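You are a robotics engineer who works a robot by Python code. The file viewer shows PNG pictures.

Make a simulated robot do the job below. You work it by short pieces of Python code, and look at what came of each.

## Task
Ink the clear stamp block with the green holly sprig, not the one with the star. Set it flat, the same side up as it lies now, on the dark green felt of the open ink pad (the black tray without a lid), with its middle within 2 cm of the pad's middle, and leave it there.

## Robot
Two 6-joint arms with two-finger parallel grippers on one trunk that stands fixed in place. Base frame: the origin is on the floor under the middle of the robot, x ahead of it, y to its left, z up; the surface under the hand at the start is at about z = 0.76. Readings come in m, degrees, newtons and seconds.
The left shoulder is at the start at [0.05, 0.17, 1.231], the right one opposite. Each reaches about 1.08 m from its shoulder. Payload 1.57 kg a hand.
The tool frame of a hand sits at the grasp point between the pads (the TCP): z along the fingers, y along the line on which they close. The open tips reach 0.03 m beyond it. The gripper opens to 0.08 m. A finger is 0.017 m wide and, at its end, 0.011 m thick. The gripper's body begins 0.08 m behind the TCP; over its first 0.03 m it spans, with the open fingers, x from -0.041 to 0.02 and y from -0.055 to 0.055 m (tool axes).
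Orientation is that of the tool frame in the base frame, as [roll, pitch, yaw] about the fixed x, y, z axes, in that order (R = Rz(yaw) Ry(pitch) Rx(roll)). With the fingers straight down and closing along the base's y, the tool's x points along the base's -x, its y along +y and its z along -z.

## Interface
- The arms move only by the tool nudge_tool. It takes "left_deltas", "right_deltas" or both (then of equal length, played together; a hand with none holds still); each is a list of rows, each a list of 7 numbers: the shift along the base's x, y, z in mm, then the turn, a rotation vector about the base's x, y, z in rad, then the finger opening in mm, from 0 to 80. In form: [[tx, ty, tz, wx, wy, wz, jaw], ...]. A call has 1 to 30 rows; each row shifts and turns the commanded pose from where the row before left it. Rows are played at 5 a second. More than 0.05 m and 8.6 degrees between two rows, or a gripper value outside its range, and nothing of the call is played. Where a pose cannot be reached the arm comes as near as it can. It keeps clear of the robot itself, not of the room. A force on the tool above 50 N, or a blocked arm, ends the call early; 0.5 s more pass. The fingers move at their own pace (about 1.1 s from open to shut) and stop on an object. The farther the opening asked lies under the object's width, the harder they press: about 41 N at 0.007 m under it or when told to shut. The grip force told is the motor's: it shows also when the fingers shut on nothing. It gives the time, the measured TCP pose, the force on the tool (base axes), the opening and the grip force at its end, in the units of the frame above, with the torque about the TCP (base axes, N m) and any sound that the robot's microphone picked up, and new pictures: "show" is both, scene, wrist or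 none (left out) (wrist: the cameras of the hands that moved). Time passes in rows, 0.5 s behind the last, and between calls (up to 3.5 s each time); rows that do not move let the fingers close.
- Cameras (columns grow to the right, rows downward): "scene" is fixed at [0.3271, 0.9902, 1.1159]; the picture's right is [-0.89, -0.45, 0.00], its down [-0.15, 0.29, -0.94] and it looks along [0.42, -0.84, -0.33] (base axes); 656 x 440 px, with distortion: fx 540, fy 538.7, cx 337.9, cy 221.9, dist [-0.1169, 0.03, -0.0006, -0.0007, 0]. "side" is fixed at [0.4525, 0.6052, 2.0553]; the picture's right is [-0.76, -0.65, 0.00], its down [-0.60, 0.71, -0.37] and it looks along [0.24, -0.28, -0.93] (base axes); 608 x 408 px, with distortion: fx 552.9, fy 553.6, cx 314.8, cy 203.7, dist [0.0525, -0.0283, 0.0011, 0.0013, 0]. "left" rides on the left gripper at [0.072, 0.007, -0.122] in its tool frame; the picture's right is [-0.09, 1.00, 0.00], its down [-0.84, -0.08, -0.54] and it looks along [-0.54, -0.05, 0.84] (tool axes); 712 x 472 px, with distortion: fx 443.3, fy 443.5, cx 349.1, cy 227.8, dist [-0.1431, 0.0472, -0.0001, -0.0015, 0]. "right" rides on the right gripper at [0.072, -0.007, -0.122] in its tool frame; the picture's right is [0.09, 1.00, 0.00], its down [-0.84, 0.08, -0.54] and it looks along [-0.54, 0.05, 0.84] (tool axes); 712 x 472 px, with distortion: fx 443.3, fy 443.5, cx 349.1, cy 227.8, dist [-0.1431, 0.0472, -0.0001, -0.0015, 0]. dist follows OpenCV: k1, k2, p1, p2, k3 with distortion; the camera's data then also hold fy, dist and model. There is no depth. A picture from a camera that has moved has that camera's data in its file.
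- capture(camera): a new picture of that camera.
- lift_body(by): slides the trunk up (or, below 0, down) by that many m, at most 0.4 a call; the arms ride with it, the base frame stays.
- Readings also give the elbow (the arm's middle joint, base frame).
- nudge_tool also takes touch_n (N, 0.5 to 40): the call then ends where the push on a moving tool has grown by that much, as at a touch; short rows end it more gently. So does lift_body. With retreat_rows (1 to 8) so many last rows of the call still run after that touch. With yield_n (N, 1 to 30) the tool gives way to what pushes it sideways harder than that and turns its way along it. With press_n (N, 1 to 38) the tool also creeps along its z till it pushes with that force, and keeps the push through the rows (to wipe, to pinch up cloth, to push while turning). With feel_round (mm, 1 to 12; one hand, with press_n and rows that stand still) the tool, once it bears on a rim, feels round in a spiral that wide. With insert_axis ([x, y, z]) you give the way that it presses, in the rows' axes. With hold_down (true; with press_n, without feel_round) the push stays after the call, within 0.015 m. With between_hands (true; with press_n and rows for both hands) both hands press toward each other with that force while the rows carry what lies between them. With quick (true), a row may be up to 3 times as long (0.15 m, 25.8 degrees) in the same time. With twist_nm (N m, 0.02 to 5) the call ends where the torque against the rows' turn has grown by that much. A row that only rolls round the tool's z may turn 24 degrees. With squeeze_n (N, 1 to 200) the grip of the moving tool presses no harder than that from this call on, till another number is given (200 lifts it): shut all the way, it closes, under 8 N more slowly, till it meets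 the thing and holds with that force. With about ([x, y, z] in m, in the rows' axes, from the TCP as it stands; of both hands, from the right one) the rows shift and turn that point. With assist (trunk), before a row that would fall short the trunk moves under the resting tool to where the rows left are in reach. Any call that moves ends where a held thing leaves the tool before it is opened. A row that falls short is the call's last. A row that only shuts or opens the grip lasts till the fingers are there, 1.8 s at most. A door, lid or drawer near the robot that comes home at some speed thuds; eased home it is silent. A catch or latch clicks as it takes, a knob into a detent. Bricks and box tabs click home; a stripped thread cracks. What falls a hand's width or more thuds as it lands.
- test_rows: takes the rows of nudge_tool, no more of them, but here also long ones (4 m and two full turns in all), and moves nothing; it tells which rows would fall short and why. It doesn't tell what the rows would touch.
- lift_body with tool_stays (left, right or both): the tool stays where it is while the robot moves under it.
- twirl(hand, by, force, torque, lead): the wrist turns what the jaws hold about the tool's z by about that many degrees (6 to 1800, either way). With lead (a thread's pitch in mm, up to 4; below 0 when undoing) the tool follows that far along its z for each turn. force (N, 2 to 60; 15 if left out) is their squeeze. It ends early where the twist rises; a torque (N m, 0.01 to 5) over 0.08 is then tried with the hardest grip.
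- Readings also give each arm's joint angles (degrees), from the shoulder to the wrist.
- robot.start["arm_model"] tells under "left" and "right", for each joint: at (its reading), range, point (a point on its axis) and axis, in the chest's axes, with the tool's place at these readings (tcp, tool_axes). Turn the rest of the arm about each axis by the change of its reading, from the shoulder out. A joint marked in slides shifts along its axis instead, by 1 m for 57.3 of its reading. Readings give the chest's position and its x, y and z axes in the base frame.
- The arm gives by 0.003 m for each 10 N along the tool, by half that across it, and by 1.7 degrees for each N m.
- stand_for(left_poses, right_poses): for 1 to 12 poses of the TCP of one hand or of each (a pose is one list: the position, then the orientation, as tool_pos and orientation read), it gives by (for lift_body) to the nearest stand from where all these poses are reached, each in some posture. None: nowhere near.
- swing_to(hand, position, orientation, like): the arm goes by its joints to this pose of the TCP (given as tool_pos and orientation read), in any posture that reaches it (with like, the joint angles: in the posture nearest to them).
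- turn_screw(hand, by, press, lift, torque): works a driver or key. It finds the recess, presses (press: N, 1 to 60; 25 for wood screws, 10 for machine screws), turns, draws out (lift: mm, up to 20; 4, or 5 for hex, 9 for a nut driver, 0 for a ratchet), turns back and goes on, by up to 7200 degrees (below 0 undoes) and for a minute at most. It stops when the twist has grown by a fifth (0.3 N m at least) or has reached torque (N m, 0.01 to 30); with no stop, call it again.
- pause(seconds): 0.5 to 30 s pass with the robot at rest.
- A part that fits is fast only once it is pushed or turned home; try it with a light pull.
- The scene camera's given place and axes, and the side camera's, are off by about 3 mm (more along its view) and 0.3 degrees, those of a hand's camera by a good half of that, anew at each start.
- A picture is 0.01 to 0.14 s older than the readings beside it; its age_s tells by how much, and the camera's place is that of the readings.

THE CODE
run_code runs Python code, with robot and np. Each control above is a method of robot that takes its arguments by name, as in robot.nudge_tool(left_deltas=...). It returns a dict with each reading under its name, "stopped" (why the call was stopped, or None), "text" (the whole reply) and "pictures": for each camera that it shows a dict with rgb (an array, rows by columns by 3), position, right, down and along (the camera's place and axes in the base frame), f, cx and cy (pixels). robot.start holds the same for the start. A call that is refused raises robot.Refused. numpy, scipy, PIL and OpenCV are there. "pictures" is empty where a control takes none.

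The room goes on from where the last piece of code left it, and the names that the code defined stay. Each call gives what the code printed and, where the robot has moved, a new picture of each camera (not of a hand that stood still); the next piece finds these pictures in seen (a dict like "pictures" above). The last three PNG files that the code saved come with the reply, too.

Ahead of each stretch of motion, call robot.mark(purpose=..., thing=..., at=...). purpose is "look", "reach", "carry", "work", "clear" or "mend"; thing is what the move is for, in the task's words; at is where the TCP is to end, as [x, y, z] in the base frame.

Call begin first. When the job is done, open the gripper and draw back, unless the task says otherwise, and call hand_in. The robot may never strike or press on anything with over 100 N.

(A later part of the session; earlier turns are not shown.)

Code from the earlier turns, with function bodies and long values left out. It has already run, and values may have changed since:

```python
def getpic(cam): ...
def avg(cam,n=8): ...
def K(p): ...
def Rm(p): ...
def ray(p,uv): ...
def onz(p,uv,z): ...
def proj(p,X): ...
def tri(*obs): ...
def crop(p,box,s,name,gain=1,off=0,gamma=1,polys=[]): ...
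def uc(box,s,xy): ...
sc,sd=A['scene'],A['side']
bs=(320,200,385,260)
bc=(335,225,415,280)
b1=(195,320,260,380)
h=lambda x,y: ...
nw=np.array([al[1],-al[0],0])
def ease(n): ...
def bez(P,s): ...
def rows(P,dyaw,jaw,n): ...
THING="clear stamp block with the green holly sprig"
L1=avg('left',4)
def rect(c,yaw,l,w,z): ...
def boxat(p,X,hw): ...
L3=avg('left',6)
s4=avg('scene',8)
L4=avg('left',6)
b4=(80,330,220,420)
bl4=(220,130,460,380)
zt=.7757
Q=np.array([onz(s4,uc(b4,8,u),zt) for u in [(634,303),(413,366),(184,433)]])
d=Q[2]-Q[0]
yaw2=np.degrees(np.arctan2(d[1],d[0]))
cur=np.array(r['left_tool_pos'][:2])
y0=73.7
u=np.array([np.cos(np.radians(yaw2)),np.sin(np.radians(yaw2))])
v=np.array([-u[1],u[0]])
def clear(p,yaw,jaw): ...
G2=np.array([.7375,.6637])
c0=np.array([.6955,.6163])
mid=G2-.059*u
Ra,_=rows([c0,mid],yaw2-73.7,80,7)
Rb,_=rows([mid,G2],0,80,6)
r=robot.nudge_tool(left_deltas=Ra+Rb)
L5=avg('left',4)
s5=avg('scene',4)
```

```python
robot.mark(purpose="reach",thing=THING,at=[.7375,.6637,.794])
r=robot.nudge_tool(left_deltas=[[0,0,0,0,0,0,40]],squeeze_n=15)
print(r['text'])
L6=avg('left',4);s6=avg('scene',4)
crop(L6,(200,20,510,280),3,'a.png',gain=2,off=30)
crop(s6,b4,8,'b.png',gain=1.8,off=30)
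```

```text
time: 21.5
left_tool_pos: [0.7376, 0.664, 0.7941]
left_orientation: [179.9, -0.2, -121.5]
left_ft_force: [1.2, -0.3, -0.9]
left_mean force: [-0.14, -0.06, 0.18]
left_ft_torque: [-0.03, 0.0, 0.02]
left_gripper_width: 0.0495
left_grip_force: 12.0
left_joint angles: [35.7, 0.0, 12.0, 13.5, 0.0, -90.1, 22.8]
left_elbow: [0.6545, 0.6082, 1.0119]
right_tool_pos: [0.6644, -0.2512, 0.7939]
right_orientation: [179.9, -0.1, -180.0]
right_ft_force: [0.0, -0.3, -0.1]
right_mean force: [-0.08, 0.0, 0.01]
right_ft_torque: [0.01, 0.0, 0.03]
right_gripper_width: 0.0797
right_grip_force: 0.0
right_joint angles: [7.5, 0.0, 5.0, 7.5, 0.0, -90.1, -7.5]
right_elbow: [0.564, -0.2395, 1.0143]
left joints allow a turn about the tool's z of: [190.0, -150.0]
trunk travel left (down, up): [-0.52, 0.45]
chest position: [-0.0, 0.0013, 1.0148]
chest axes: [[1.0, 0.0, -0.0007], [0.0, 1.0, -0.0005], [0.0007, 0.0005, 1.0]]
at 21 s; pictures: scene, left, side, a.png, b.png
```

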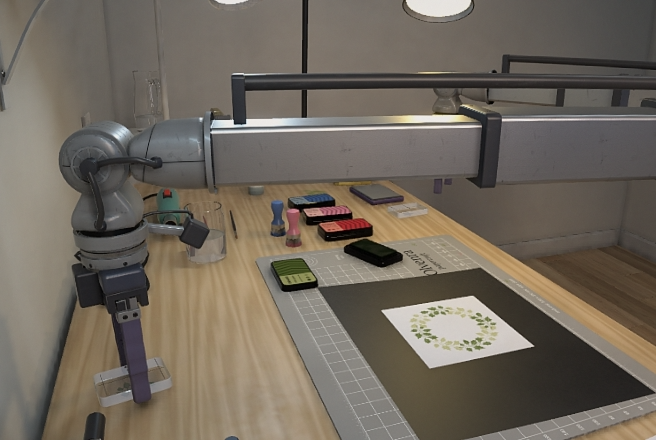

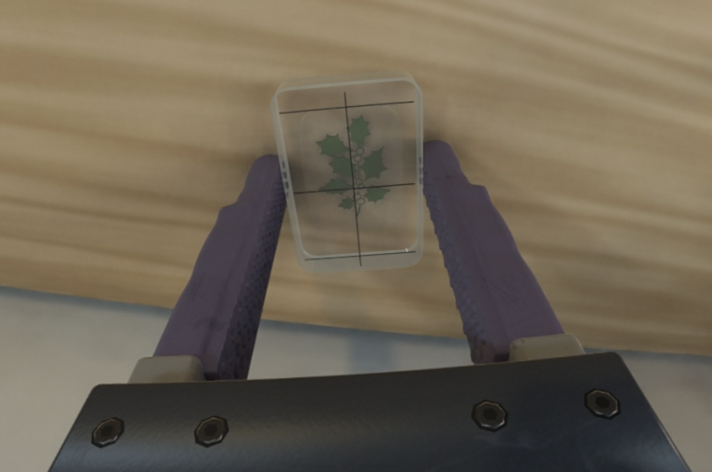

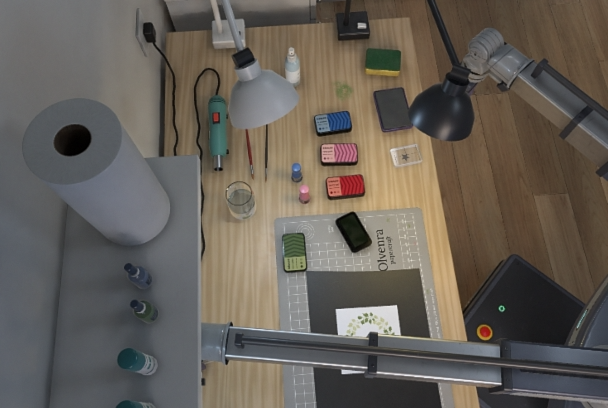

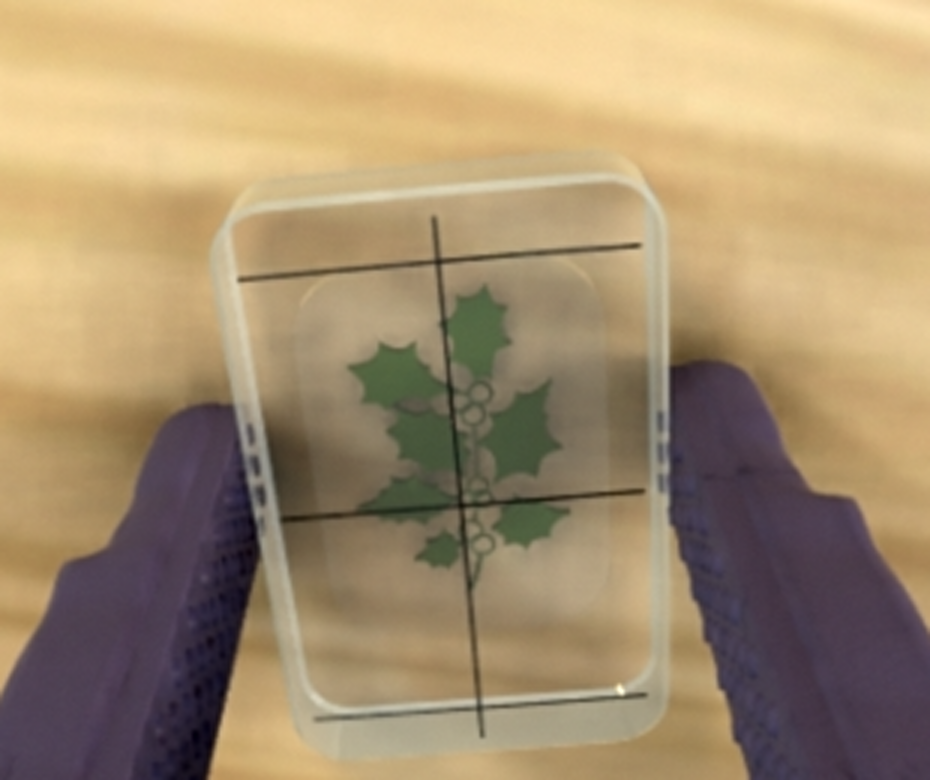

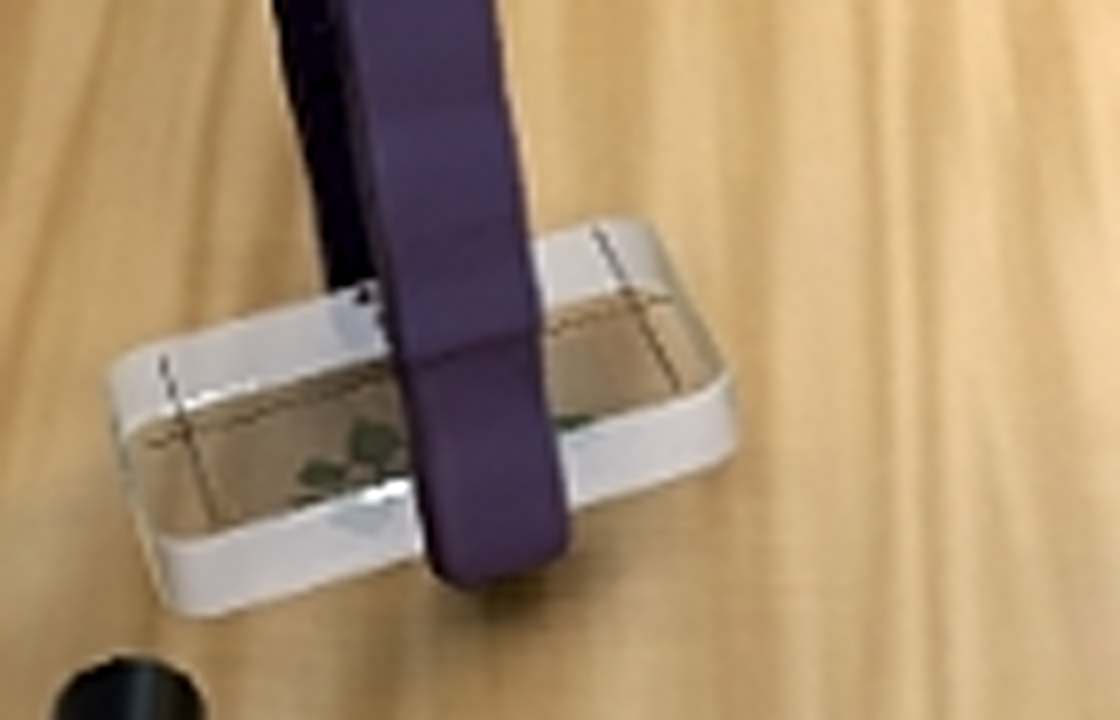

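```python
robot.mark(purpose="carry",thing=THING,at=[.651,.211,.811])
r=robot.lift_body(by=0.04)
print(r['stopped'],r['left_tool_pos'],r['left_gripper_width'],r['left_grip_force'])
s7=avg('scene',6);d7=avg('side',6)
Fs=np.array([onz(sc,uc(bc,12,b),.777) for b in [(185,238),(365,163),(745,315),(563,395)]]);print(Fs,Fs.mean(0))
Fd=np.array([onz(sd,uc(bs,14,b),.777) for b in [(268,285),(468,192),(678,560),(482,665)]]);print(Fd.mean(0))
for Fx in (Fs,Fd):
    d=Fx[0]+Fx[1]-Fx[2]-Fx[3];print(np.degrees(np.arctan2(d[1],d[0])))
print('side offset at block',np.array([.6946,.616])-np.mean([onz(sd,uc(b1,14,a),.776) for a in [(263,522),(588,300)]],0)[:2])
crop(s7,bc,12,'a.png',gamma=.5,polys=[rect([.651,.211],-22.6,.078,.039,.777)])
crop(d7,bs,14,'b.png',gamma=.5,polys=[Fd])
```

```text
None [0.737, 0.6651, 0.834] 0.0495 12.4
[[0.6914 0.2162 0.777 ]
 [0.6807 0.1775 0.777 ]
 [0.6099 0.2078 0.777 ]
 [0.6217 0.2452 0.777 ]] [0.6509 0.2117 0.777 ]
[0.6622 0.2148 0.777 ]
-22.93510485739611
-22.407024928523036
side offset at block [-0.0103 -0.0042]
at 23 s; pictures: scene, right, left, side, a.png, b.png
```

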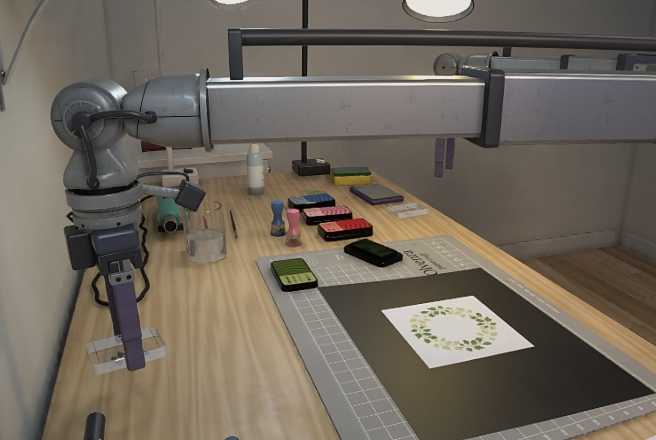

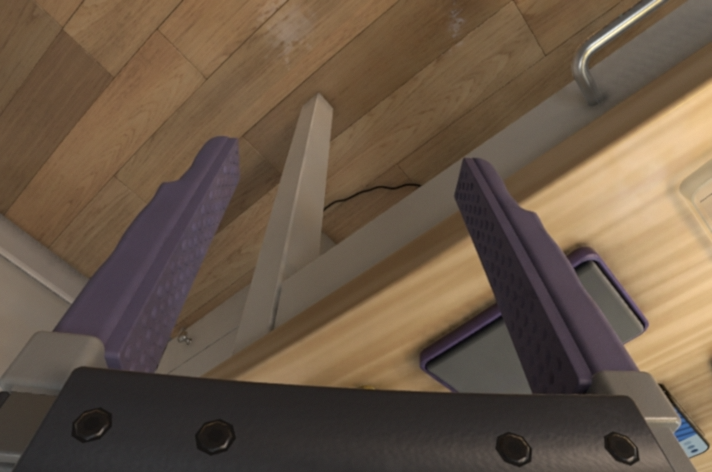

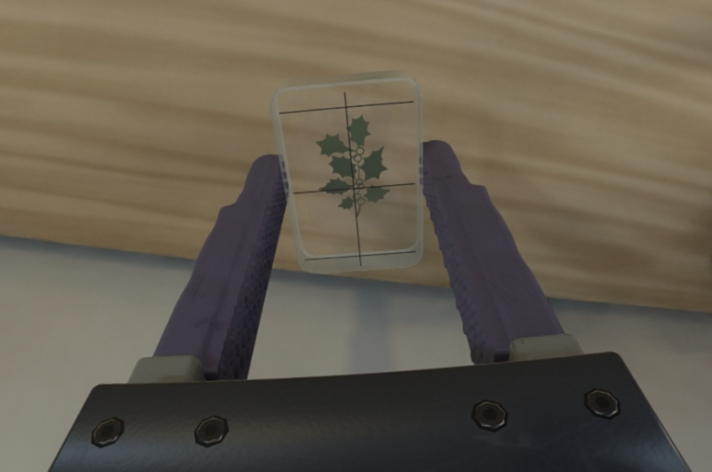

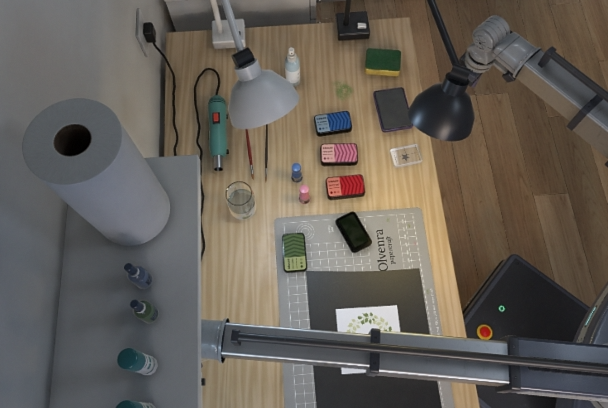

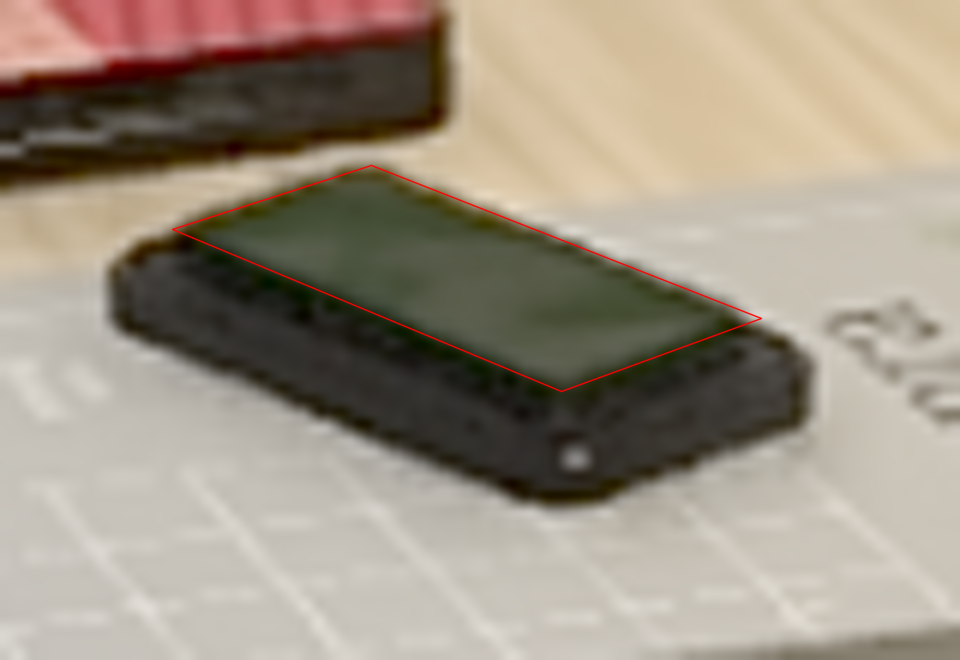

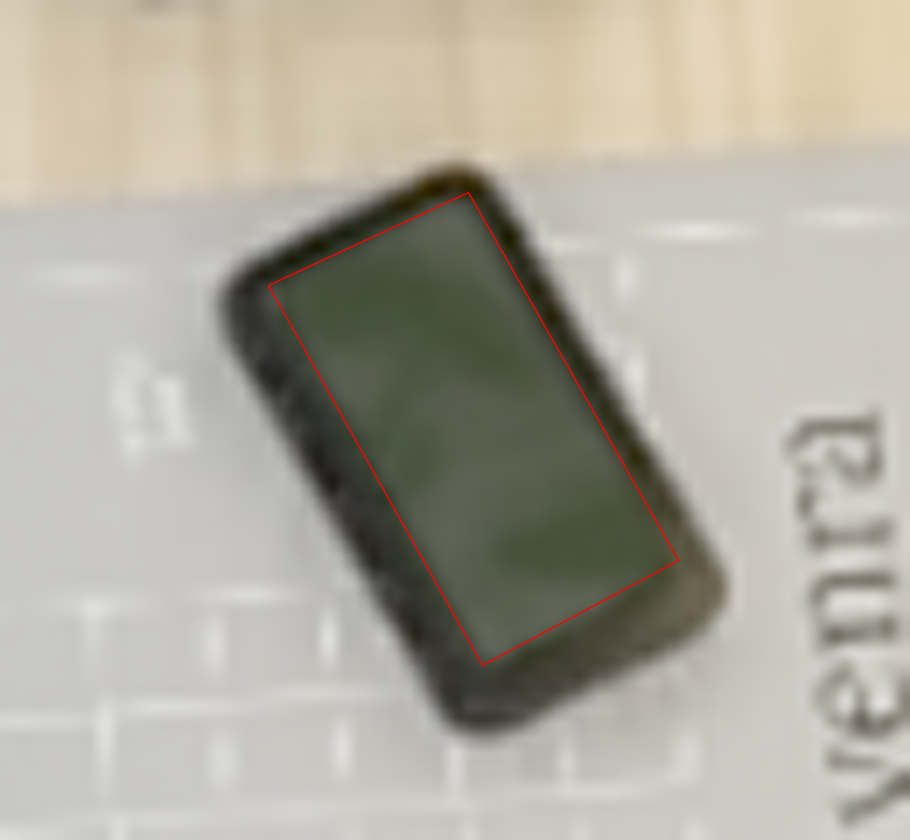

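```python
PAD=np.array([.6513,.2115])
Rc,_=rows([G2,PAD],-22.7-58.6,40,18)
print(np.abs(np.array(Rc)).max(0),robot.test_rows(left_deltas=Rc)['text'])
r=robot.nudge_tool(left_deltas=Rc)
print(r['text'])
L8=avg('left',6);s8=avg('scene',4)
bl8=(200,20,510,290)
crop(L8,bl8,3,'a.png',gamma=.55,polys=[rect(PAD,-22.7,.078,.039,.777)])
crop(s8,(330,200,420,280),11,'b.png',gamma=.6)
```

```text
[ 7.1538 37.5283  0.      0.      0.      0.1178 40.    ] every row is in reach
time: 27.1
left_tool_pos: [0.6515, 0.2124, 0.8344]
left_orientation: [180.0, -0.3, 157.5]
left_ft_force: [-0.4, 0.0, 0.3]
left_ft_torque: [0.0, 0.0, -0.04]
left_gripper_width: 0.0495
left_grip_force: 11.8
left_joint angles: [4.0, 0.0, 5.1, 6.5, -0.1, -90.1, -26.5]
left_elbow: [0.5523, 0.2021, 1.0545]
right_tool_pos: [0.6644, -0.2509, 0.8346]
right_orientation: [179.9, -0.1, -180.0]
right_ft_force: [0.6, -0.1, 0.2]
right_ft_torque: [0.01, -0.03, -0.02]
right_gripper_width: 0.0797
right_grip_force: 0.1
right_joint angles: [7.5, 0.0, 5.0, 7.5, 0.0, -90.1, -7.5]
right_elbow: [0.5654, -0.2372, 1.0569]
left joints allow a turn about the tool's z of: [140.0, -190.0]
trunk travel left (down, up): [-0.56, 0.41]
chest position: [0.0016, -0.0011, 1.0546]
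chest axes: [[1.0, 0.0, -0.0006], [0.0, 1.0, 0.0], [0.0006, 0.0, 1.0]]
at 27 s; pictures: scene, left, side, a.png, b.png
```

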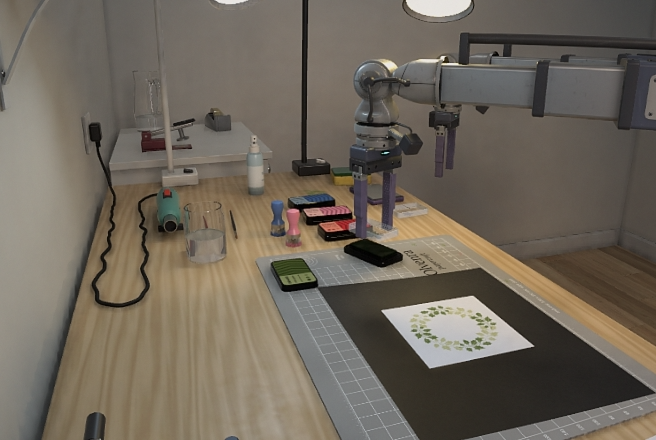

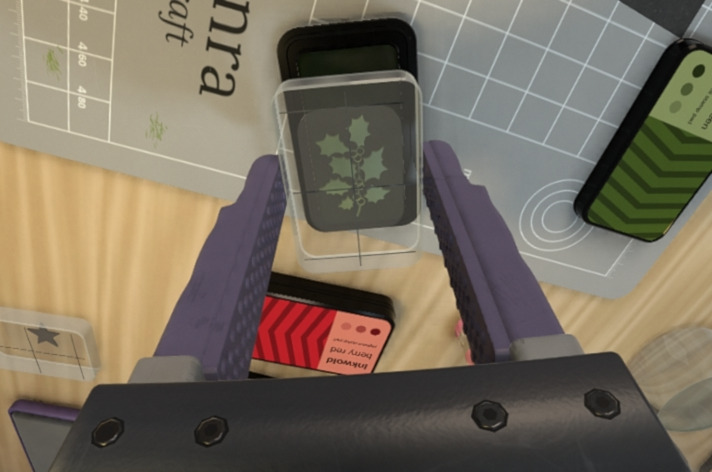

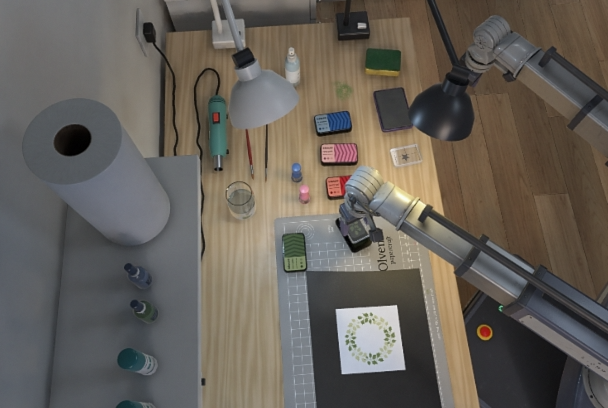

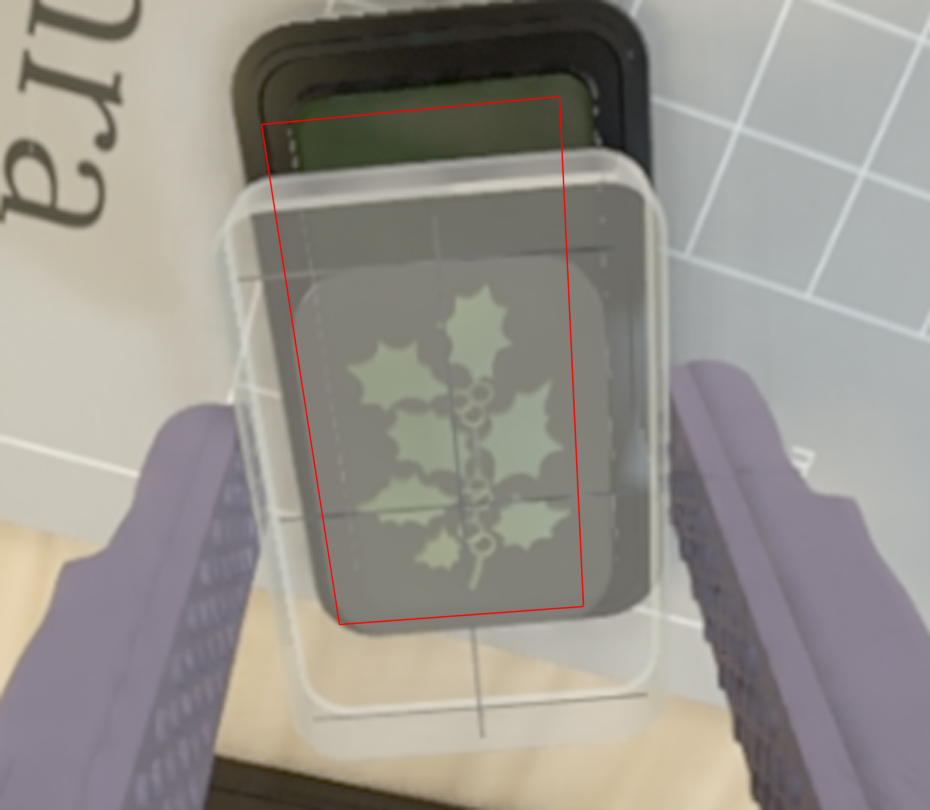

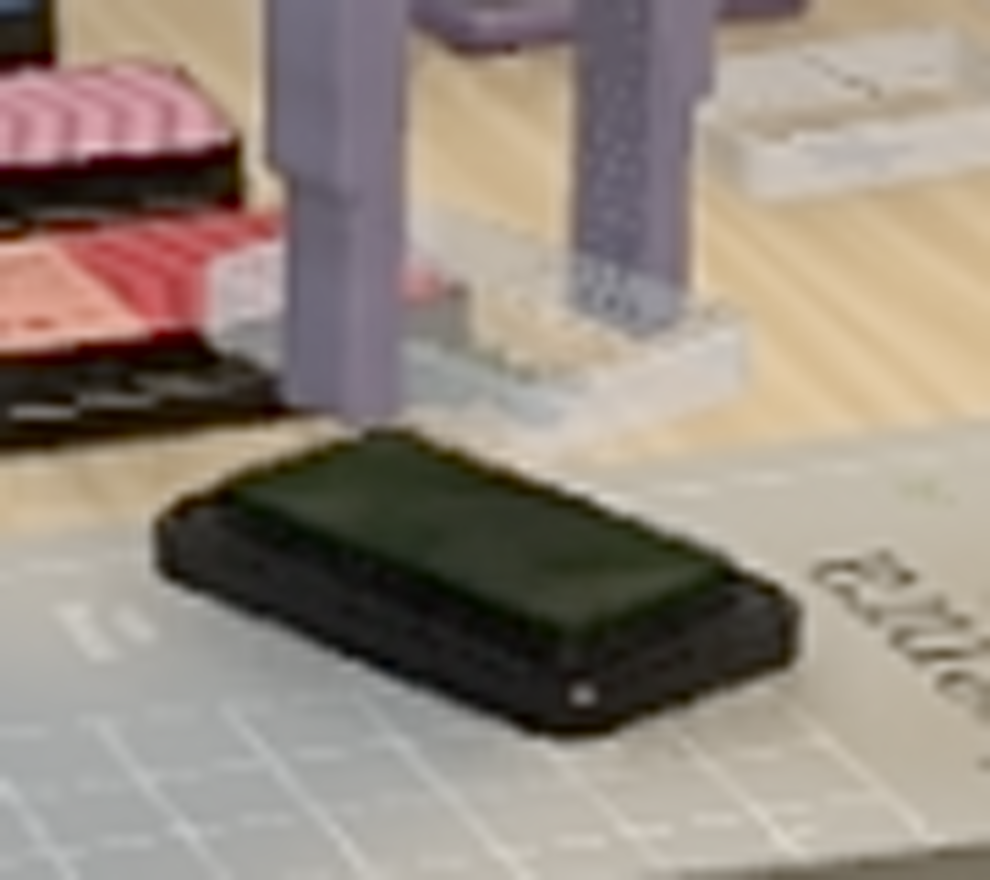

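```python
r=robot.lift_body(by=-0.025,touch_n=2.5)
print(r['text'])
L9=avg('left',4);s9=avg('scene',4)
crop(L9,bl8,3,'a.png',gamma=.55)
crop(s9,(330,200,420,280),11,'b.png',gamma=.6)
```

```text
time: 29.2
left_tool_pos: [0.6525, 0.2121, 0.8129]
left_orientation: [179.9, -0.1, 157.5]
left_ft_force: [-0.8, -0.1, 0.0]
left_ft_torque: [0.0, 0.02, 0.02]
left_gripper_width: 0.0495
left_grip_force: 11.9
left_joint angles: [4.0, 0.0, 5.1, 6.5, -0.1, -90.0, -26.6]
left_elbow: [0.5527, 0.2069, 1.0317]
right_tool_pos: [0.6649, -0.2518, 0.8141]
right_orientation: [179.9, -0.1, -180.0]
right_ft_force: [0.1, -0.3, -0.6]
right_ft_torque: [0.0, 0.01, -0.02]
right_gripper_width: 0.0797
right_grip_force: 0.1
right_joint angles: [7.5, 0.0, 5.0, 7.5, 0.0, -90.1, -7.5]
right_elbow: [0.5635, -0.2368, 1.0362]
trunk travel left (down, up): [-0.539, 0.431]
chest position: [-0.0002, 0.0003, 1.0344]
chest axes: [[1.0, 0.0, -0.0006], [0.0, 1.0, 0.0], [0.0006, 0.0, 1.0]]
stopped: the force on the tool changed by as much as was asked; the commanded pose is now the measured one
at 29 s; pictures: scene, right, left, side, a.png, b.png
```

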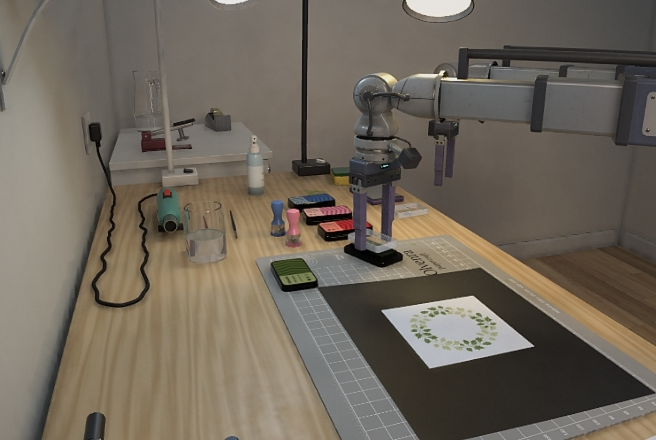

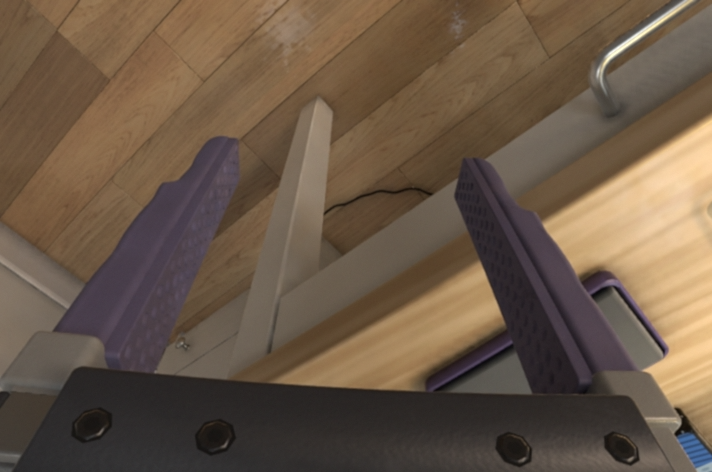

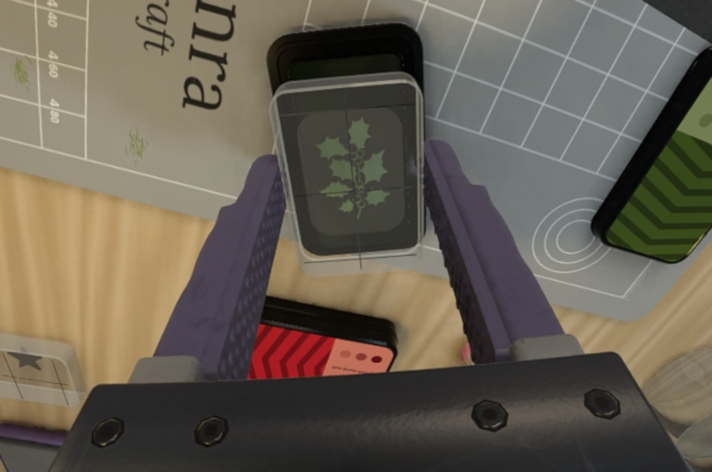

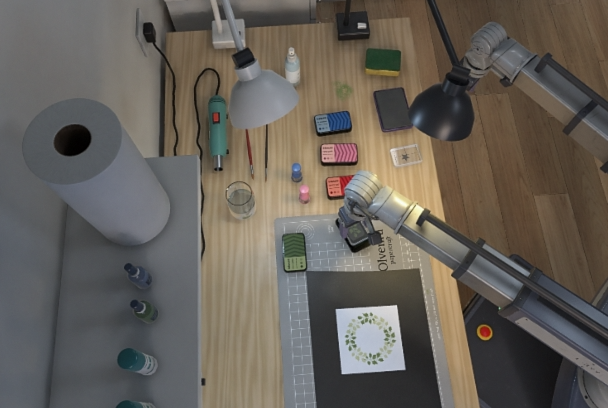

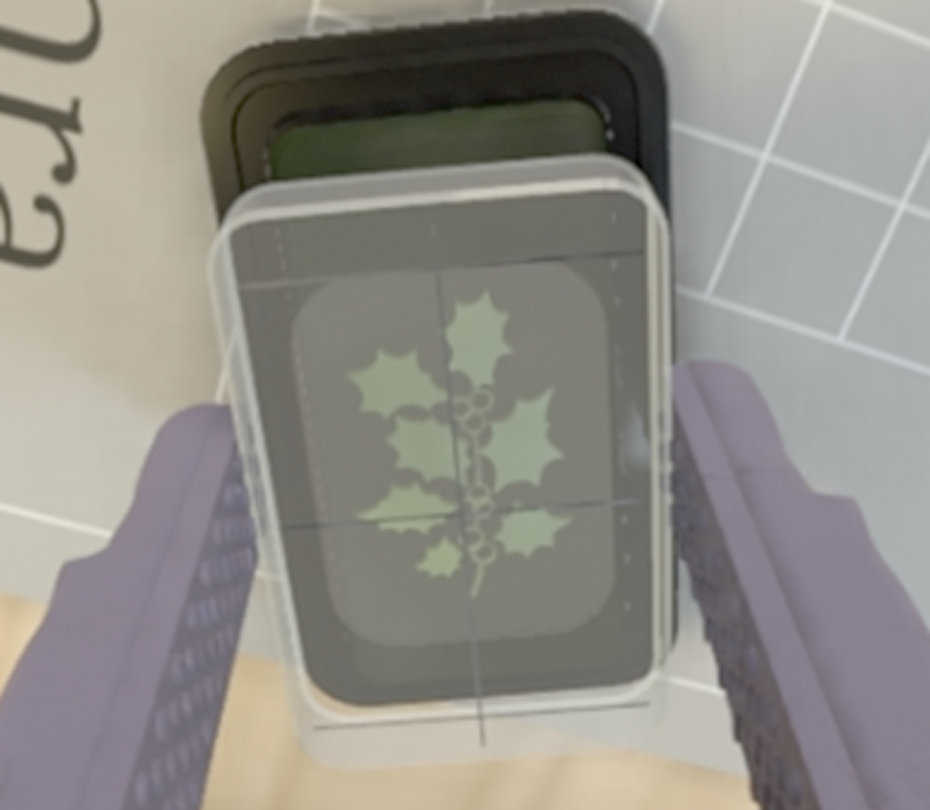

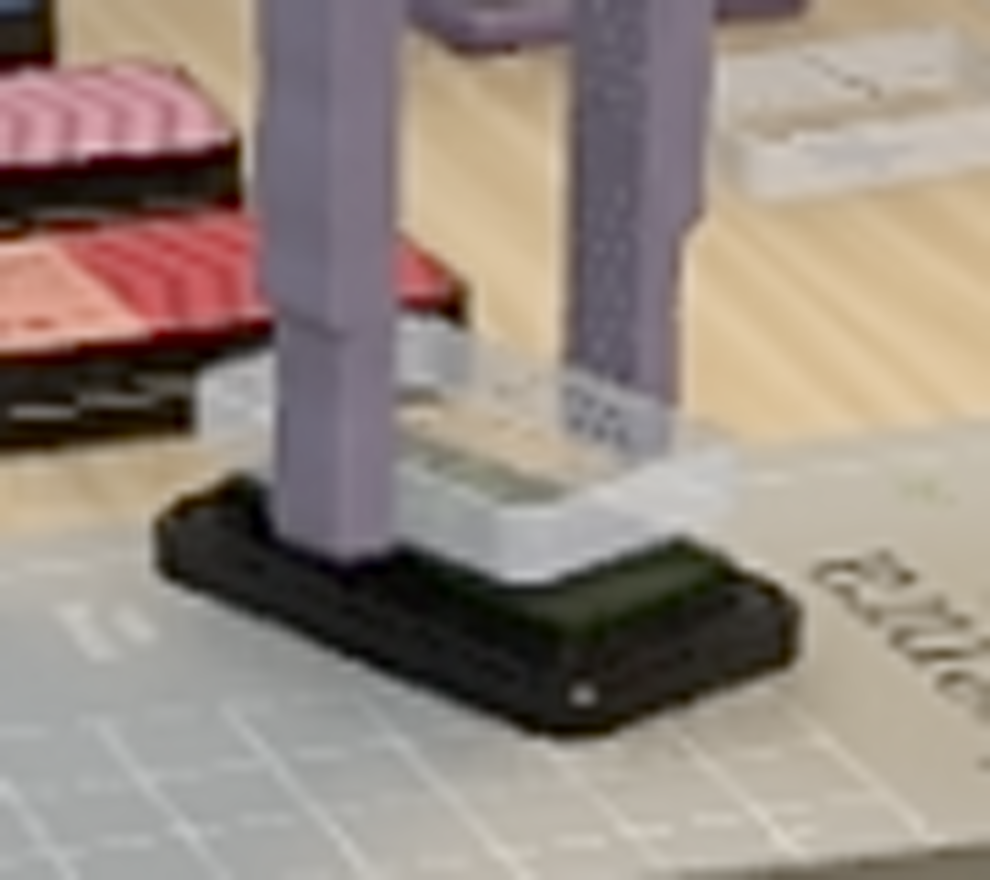

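```python
robot.mark(purpose="clear",thing=THING,at=[.6525,.212,.903])
r=robot.nudge_tool(left_deltas=[[0,0,0,0,0,0,76]])
print(r['stopped'],r['left_tool_pos'],r['left_gripper_width'])
if r['left_gripper_width']>.07:
    r=robot.lift_body(by=0.09)
print(r['text'])
L10=avg('left',6);s10=avg('scene',6);d10=avg('side',6)
bl10=(260,0,440,190)
crop(L10,bl10,5,'a.png',gamma=.55)
crop(s10,bc,12,'b.png',gamma=.6)
crop(d10,bs,14,'c.png',gamma=.6)
```

```text
None [0.6528, 0.2119, 0.813] 0.0764
time: 31.8
left_tool_pos: [0.6507, 0.2127, 0.9022]
left_orientation: [179.9, -0.1, 157.5]
left_ft_force: [-0.4, -0.4, -0.1]
left_ft_torque: [0.03, 0.0, 0.01]
left_gripper_width: 0.0764
left_grip_force: 0.0
left_joint angles: [4.0, 0.0, 5.1, 6.5, -0.1, -90.0, -26.6]
left_elbow: [0.5505, 0.205, 1.1248]
right_tool_pos: [0.6647, -0.2517, 0.9027]
right_orientation: [179.9, -0.1, -180.0]
right_ft_force: [0.3, -0.2, 1.1]
right_ft_torque: [0.02, 0.0, 0.0]
right_gripper_width: 0.0797
right_grip_force: 0.0
right_joint angles: [7.5, 0.0, 5.1, 7.5, 0.0, -90.1, -7.5]
right_elbow: [0.5605, -0.2386, 1.122]
trunk travel left (down, up): [-0.629, 0.341]
chest position: [0.0019, -0.0003, 1.1237]
chest axes: [[1.0, 0.0, -0.0006], [0.0, 1.0, 0.0], [0.0006, 0.0, 1.0]]
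at 32 s; pictures: scene, right, left, side, a.png, b.png, c.png
```

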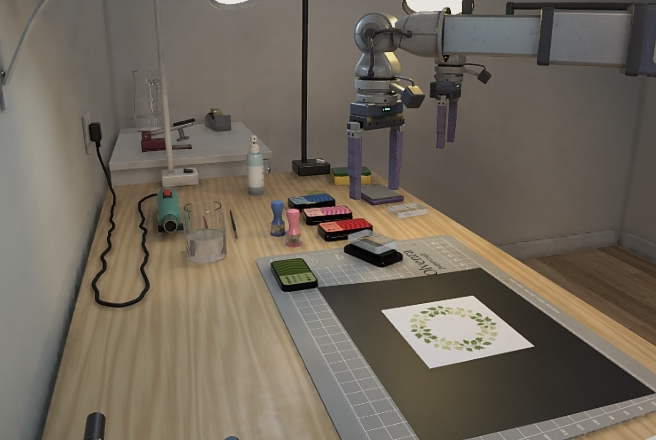

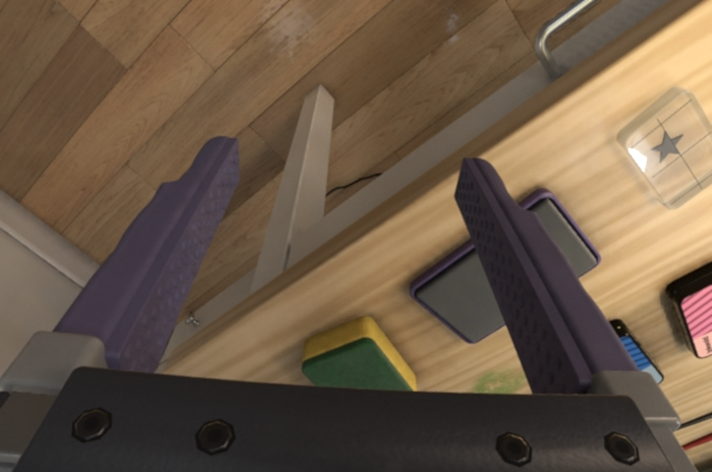

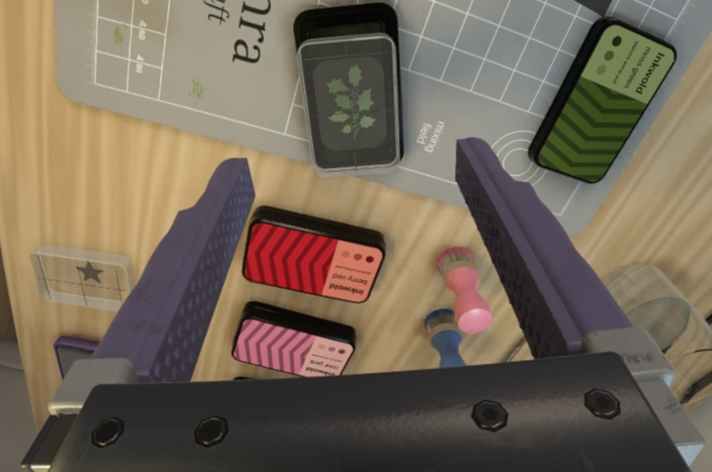

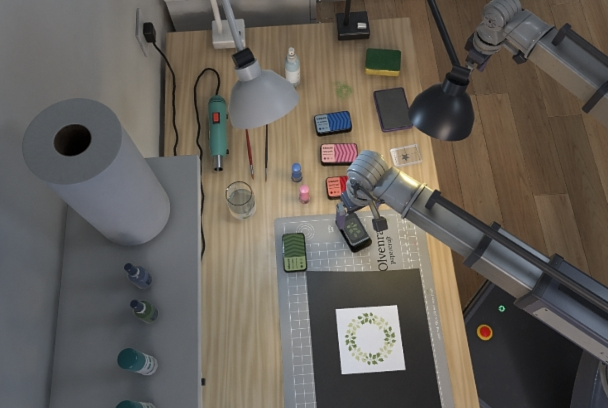

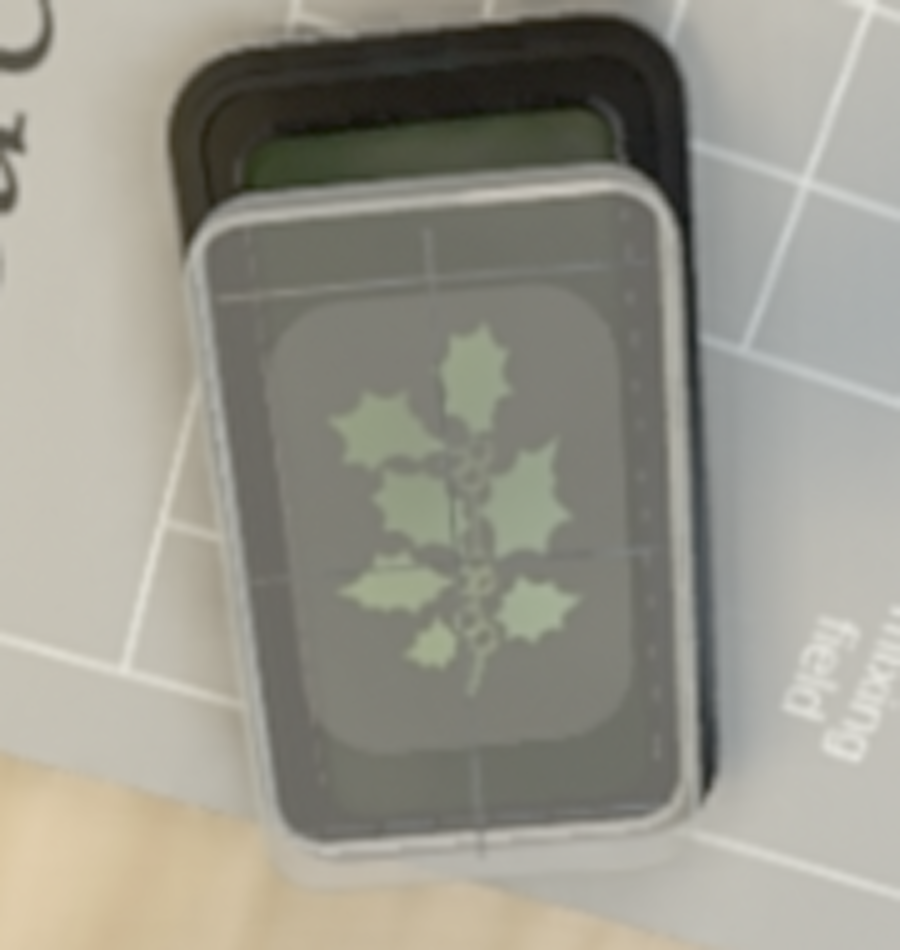

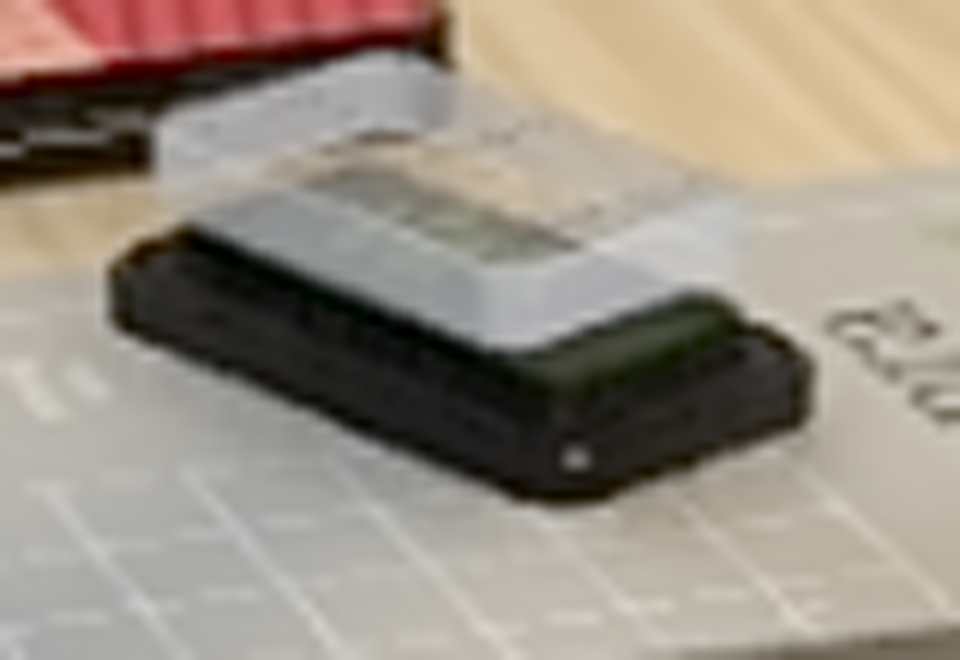

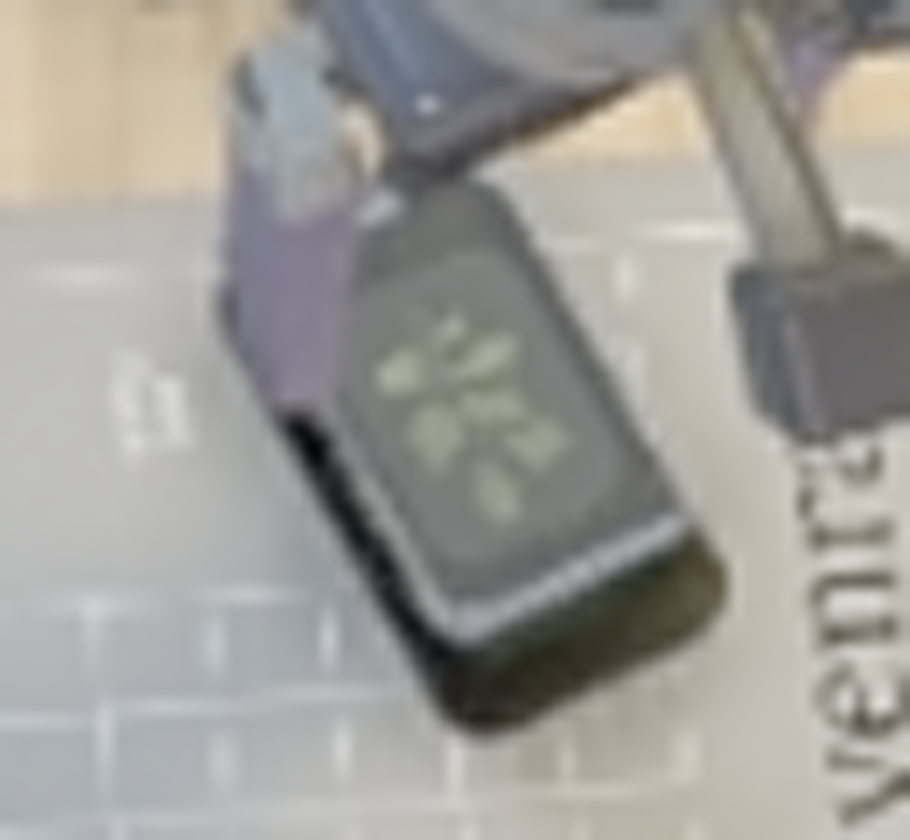

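```python
fc=np.array([onz(L10,uc(bl10,5,u),.779) for u in [(240,138),(615,104),(655,800),(330,826)]])
bm=onz(L10,uc(bl10,5,(457,567)),.7945)
print(fc,fc.mean(0),bm,np.linalg.norm((fc.mean(0)-bm)[:2]))
```

```text
[[0.6061 0.2126 0.779 ]
 [0.6214 0.2488 0.779 ]
 [0.695  0.2184 0.779 ]
 [0.6796 0.1821 0.779 ]] [0.6505 0.2155 0.779 ] [0.6537 0.2131 0.7945] 0.004007908473622049
at 32 s; pictures: none, as the robot has not moved
```

Request:
hand_in()

```text
Handed in.
```

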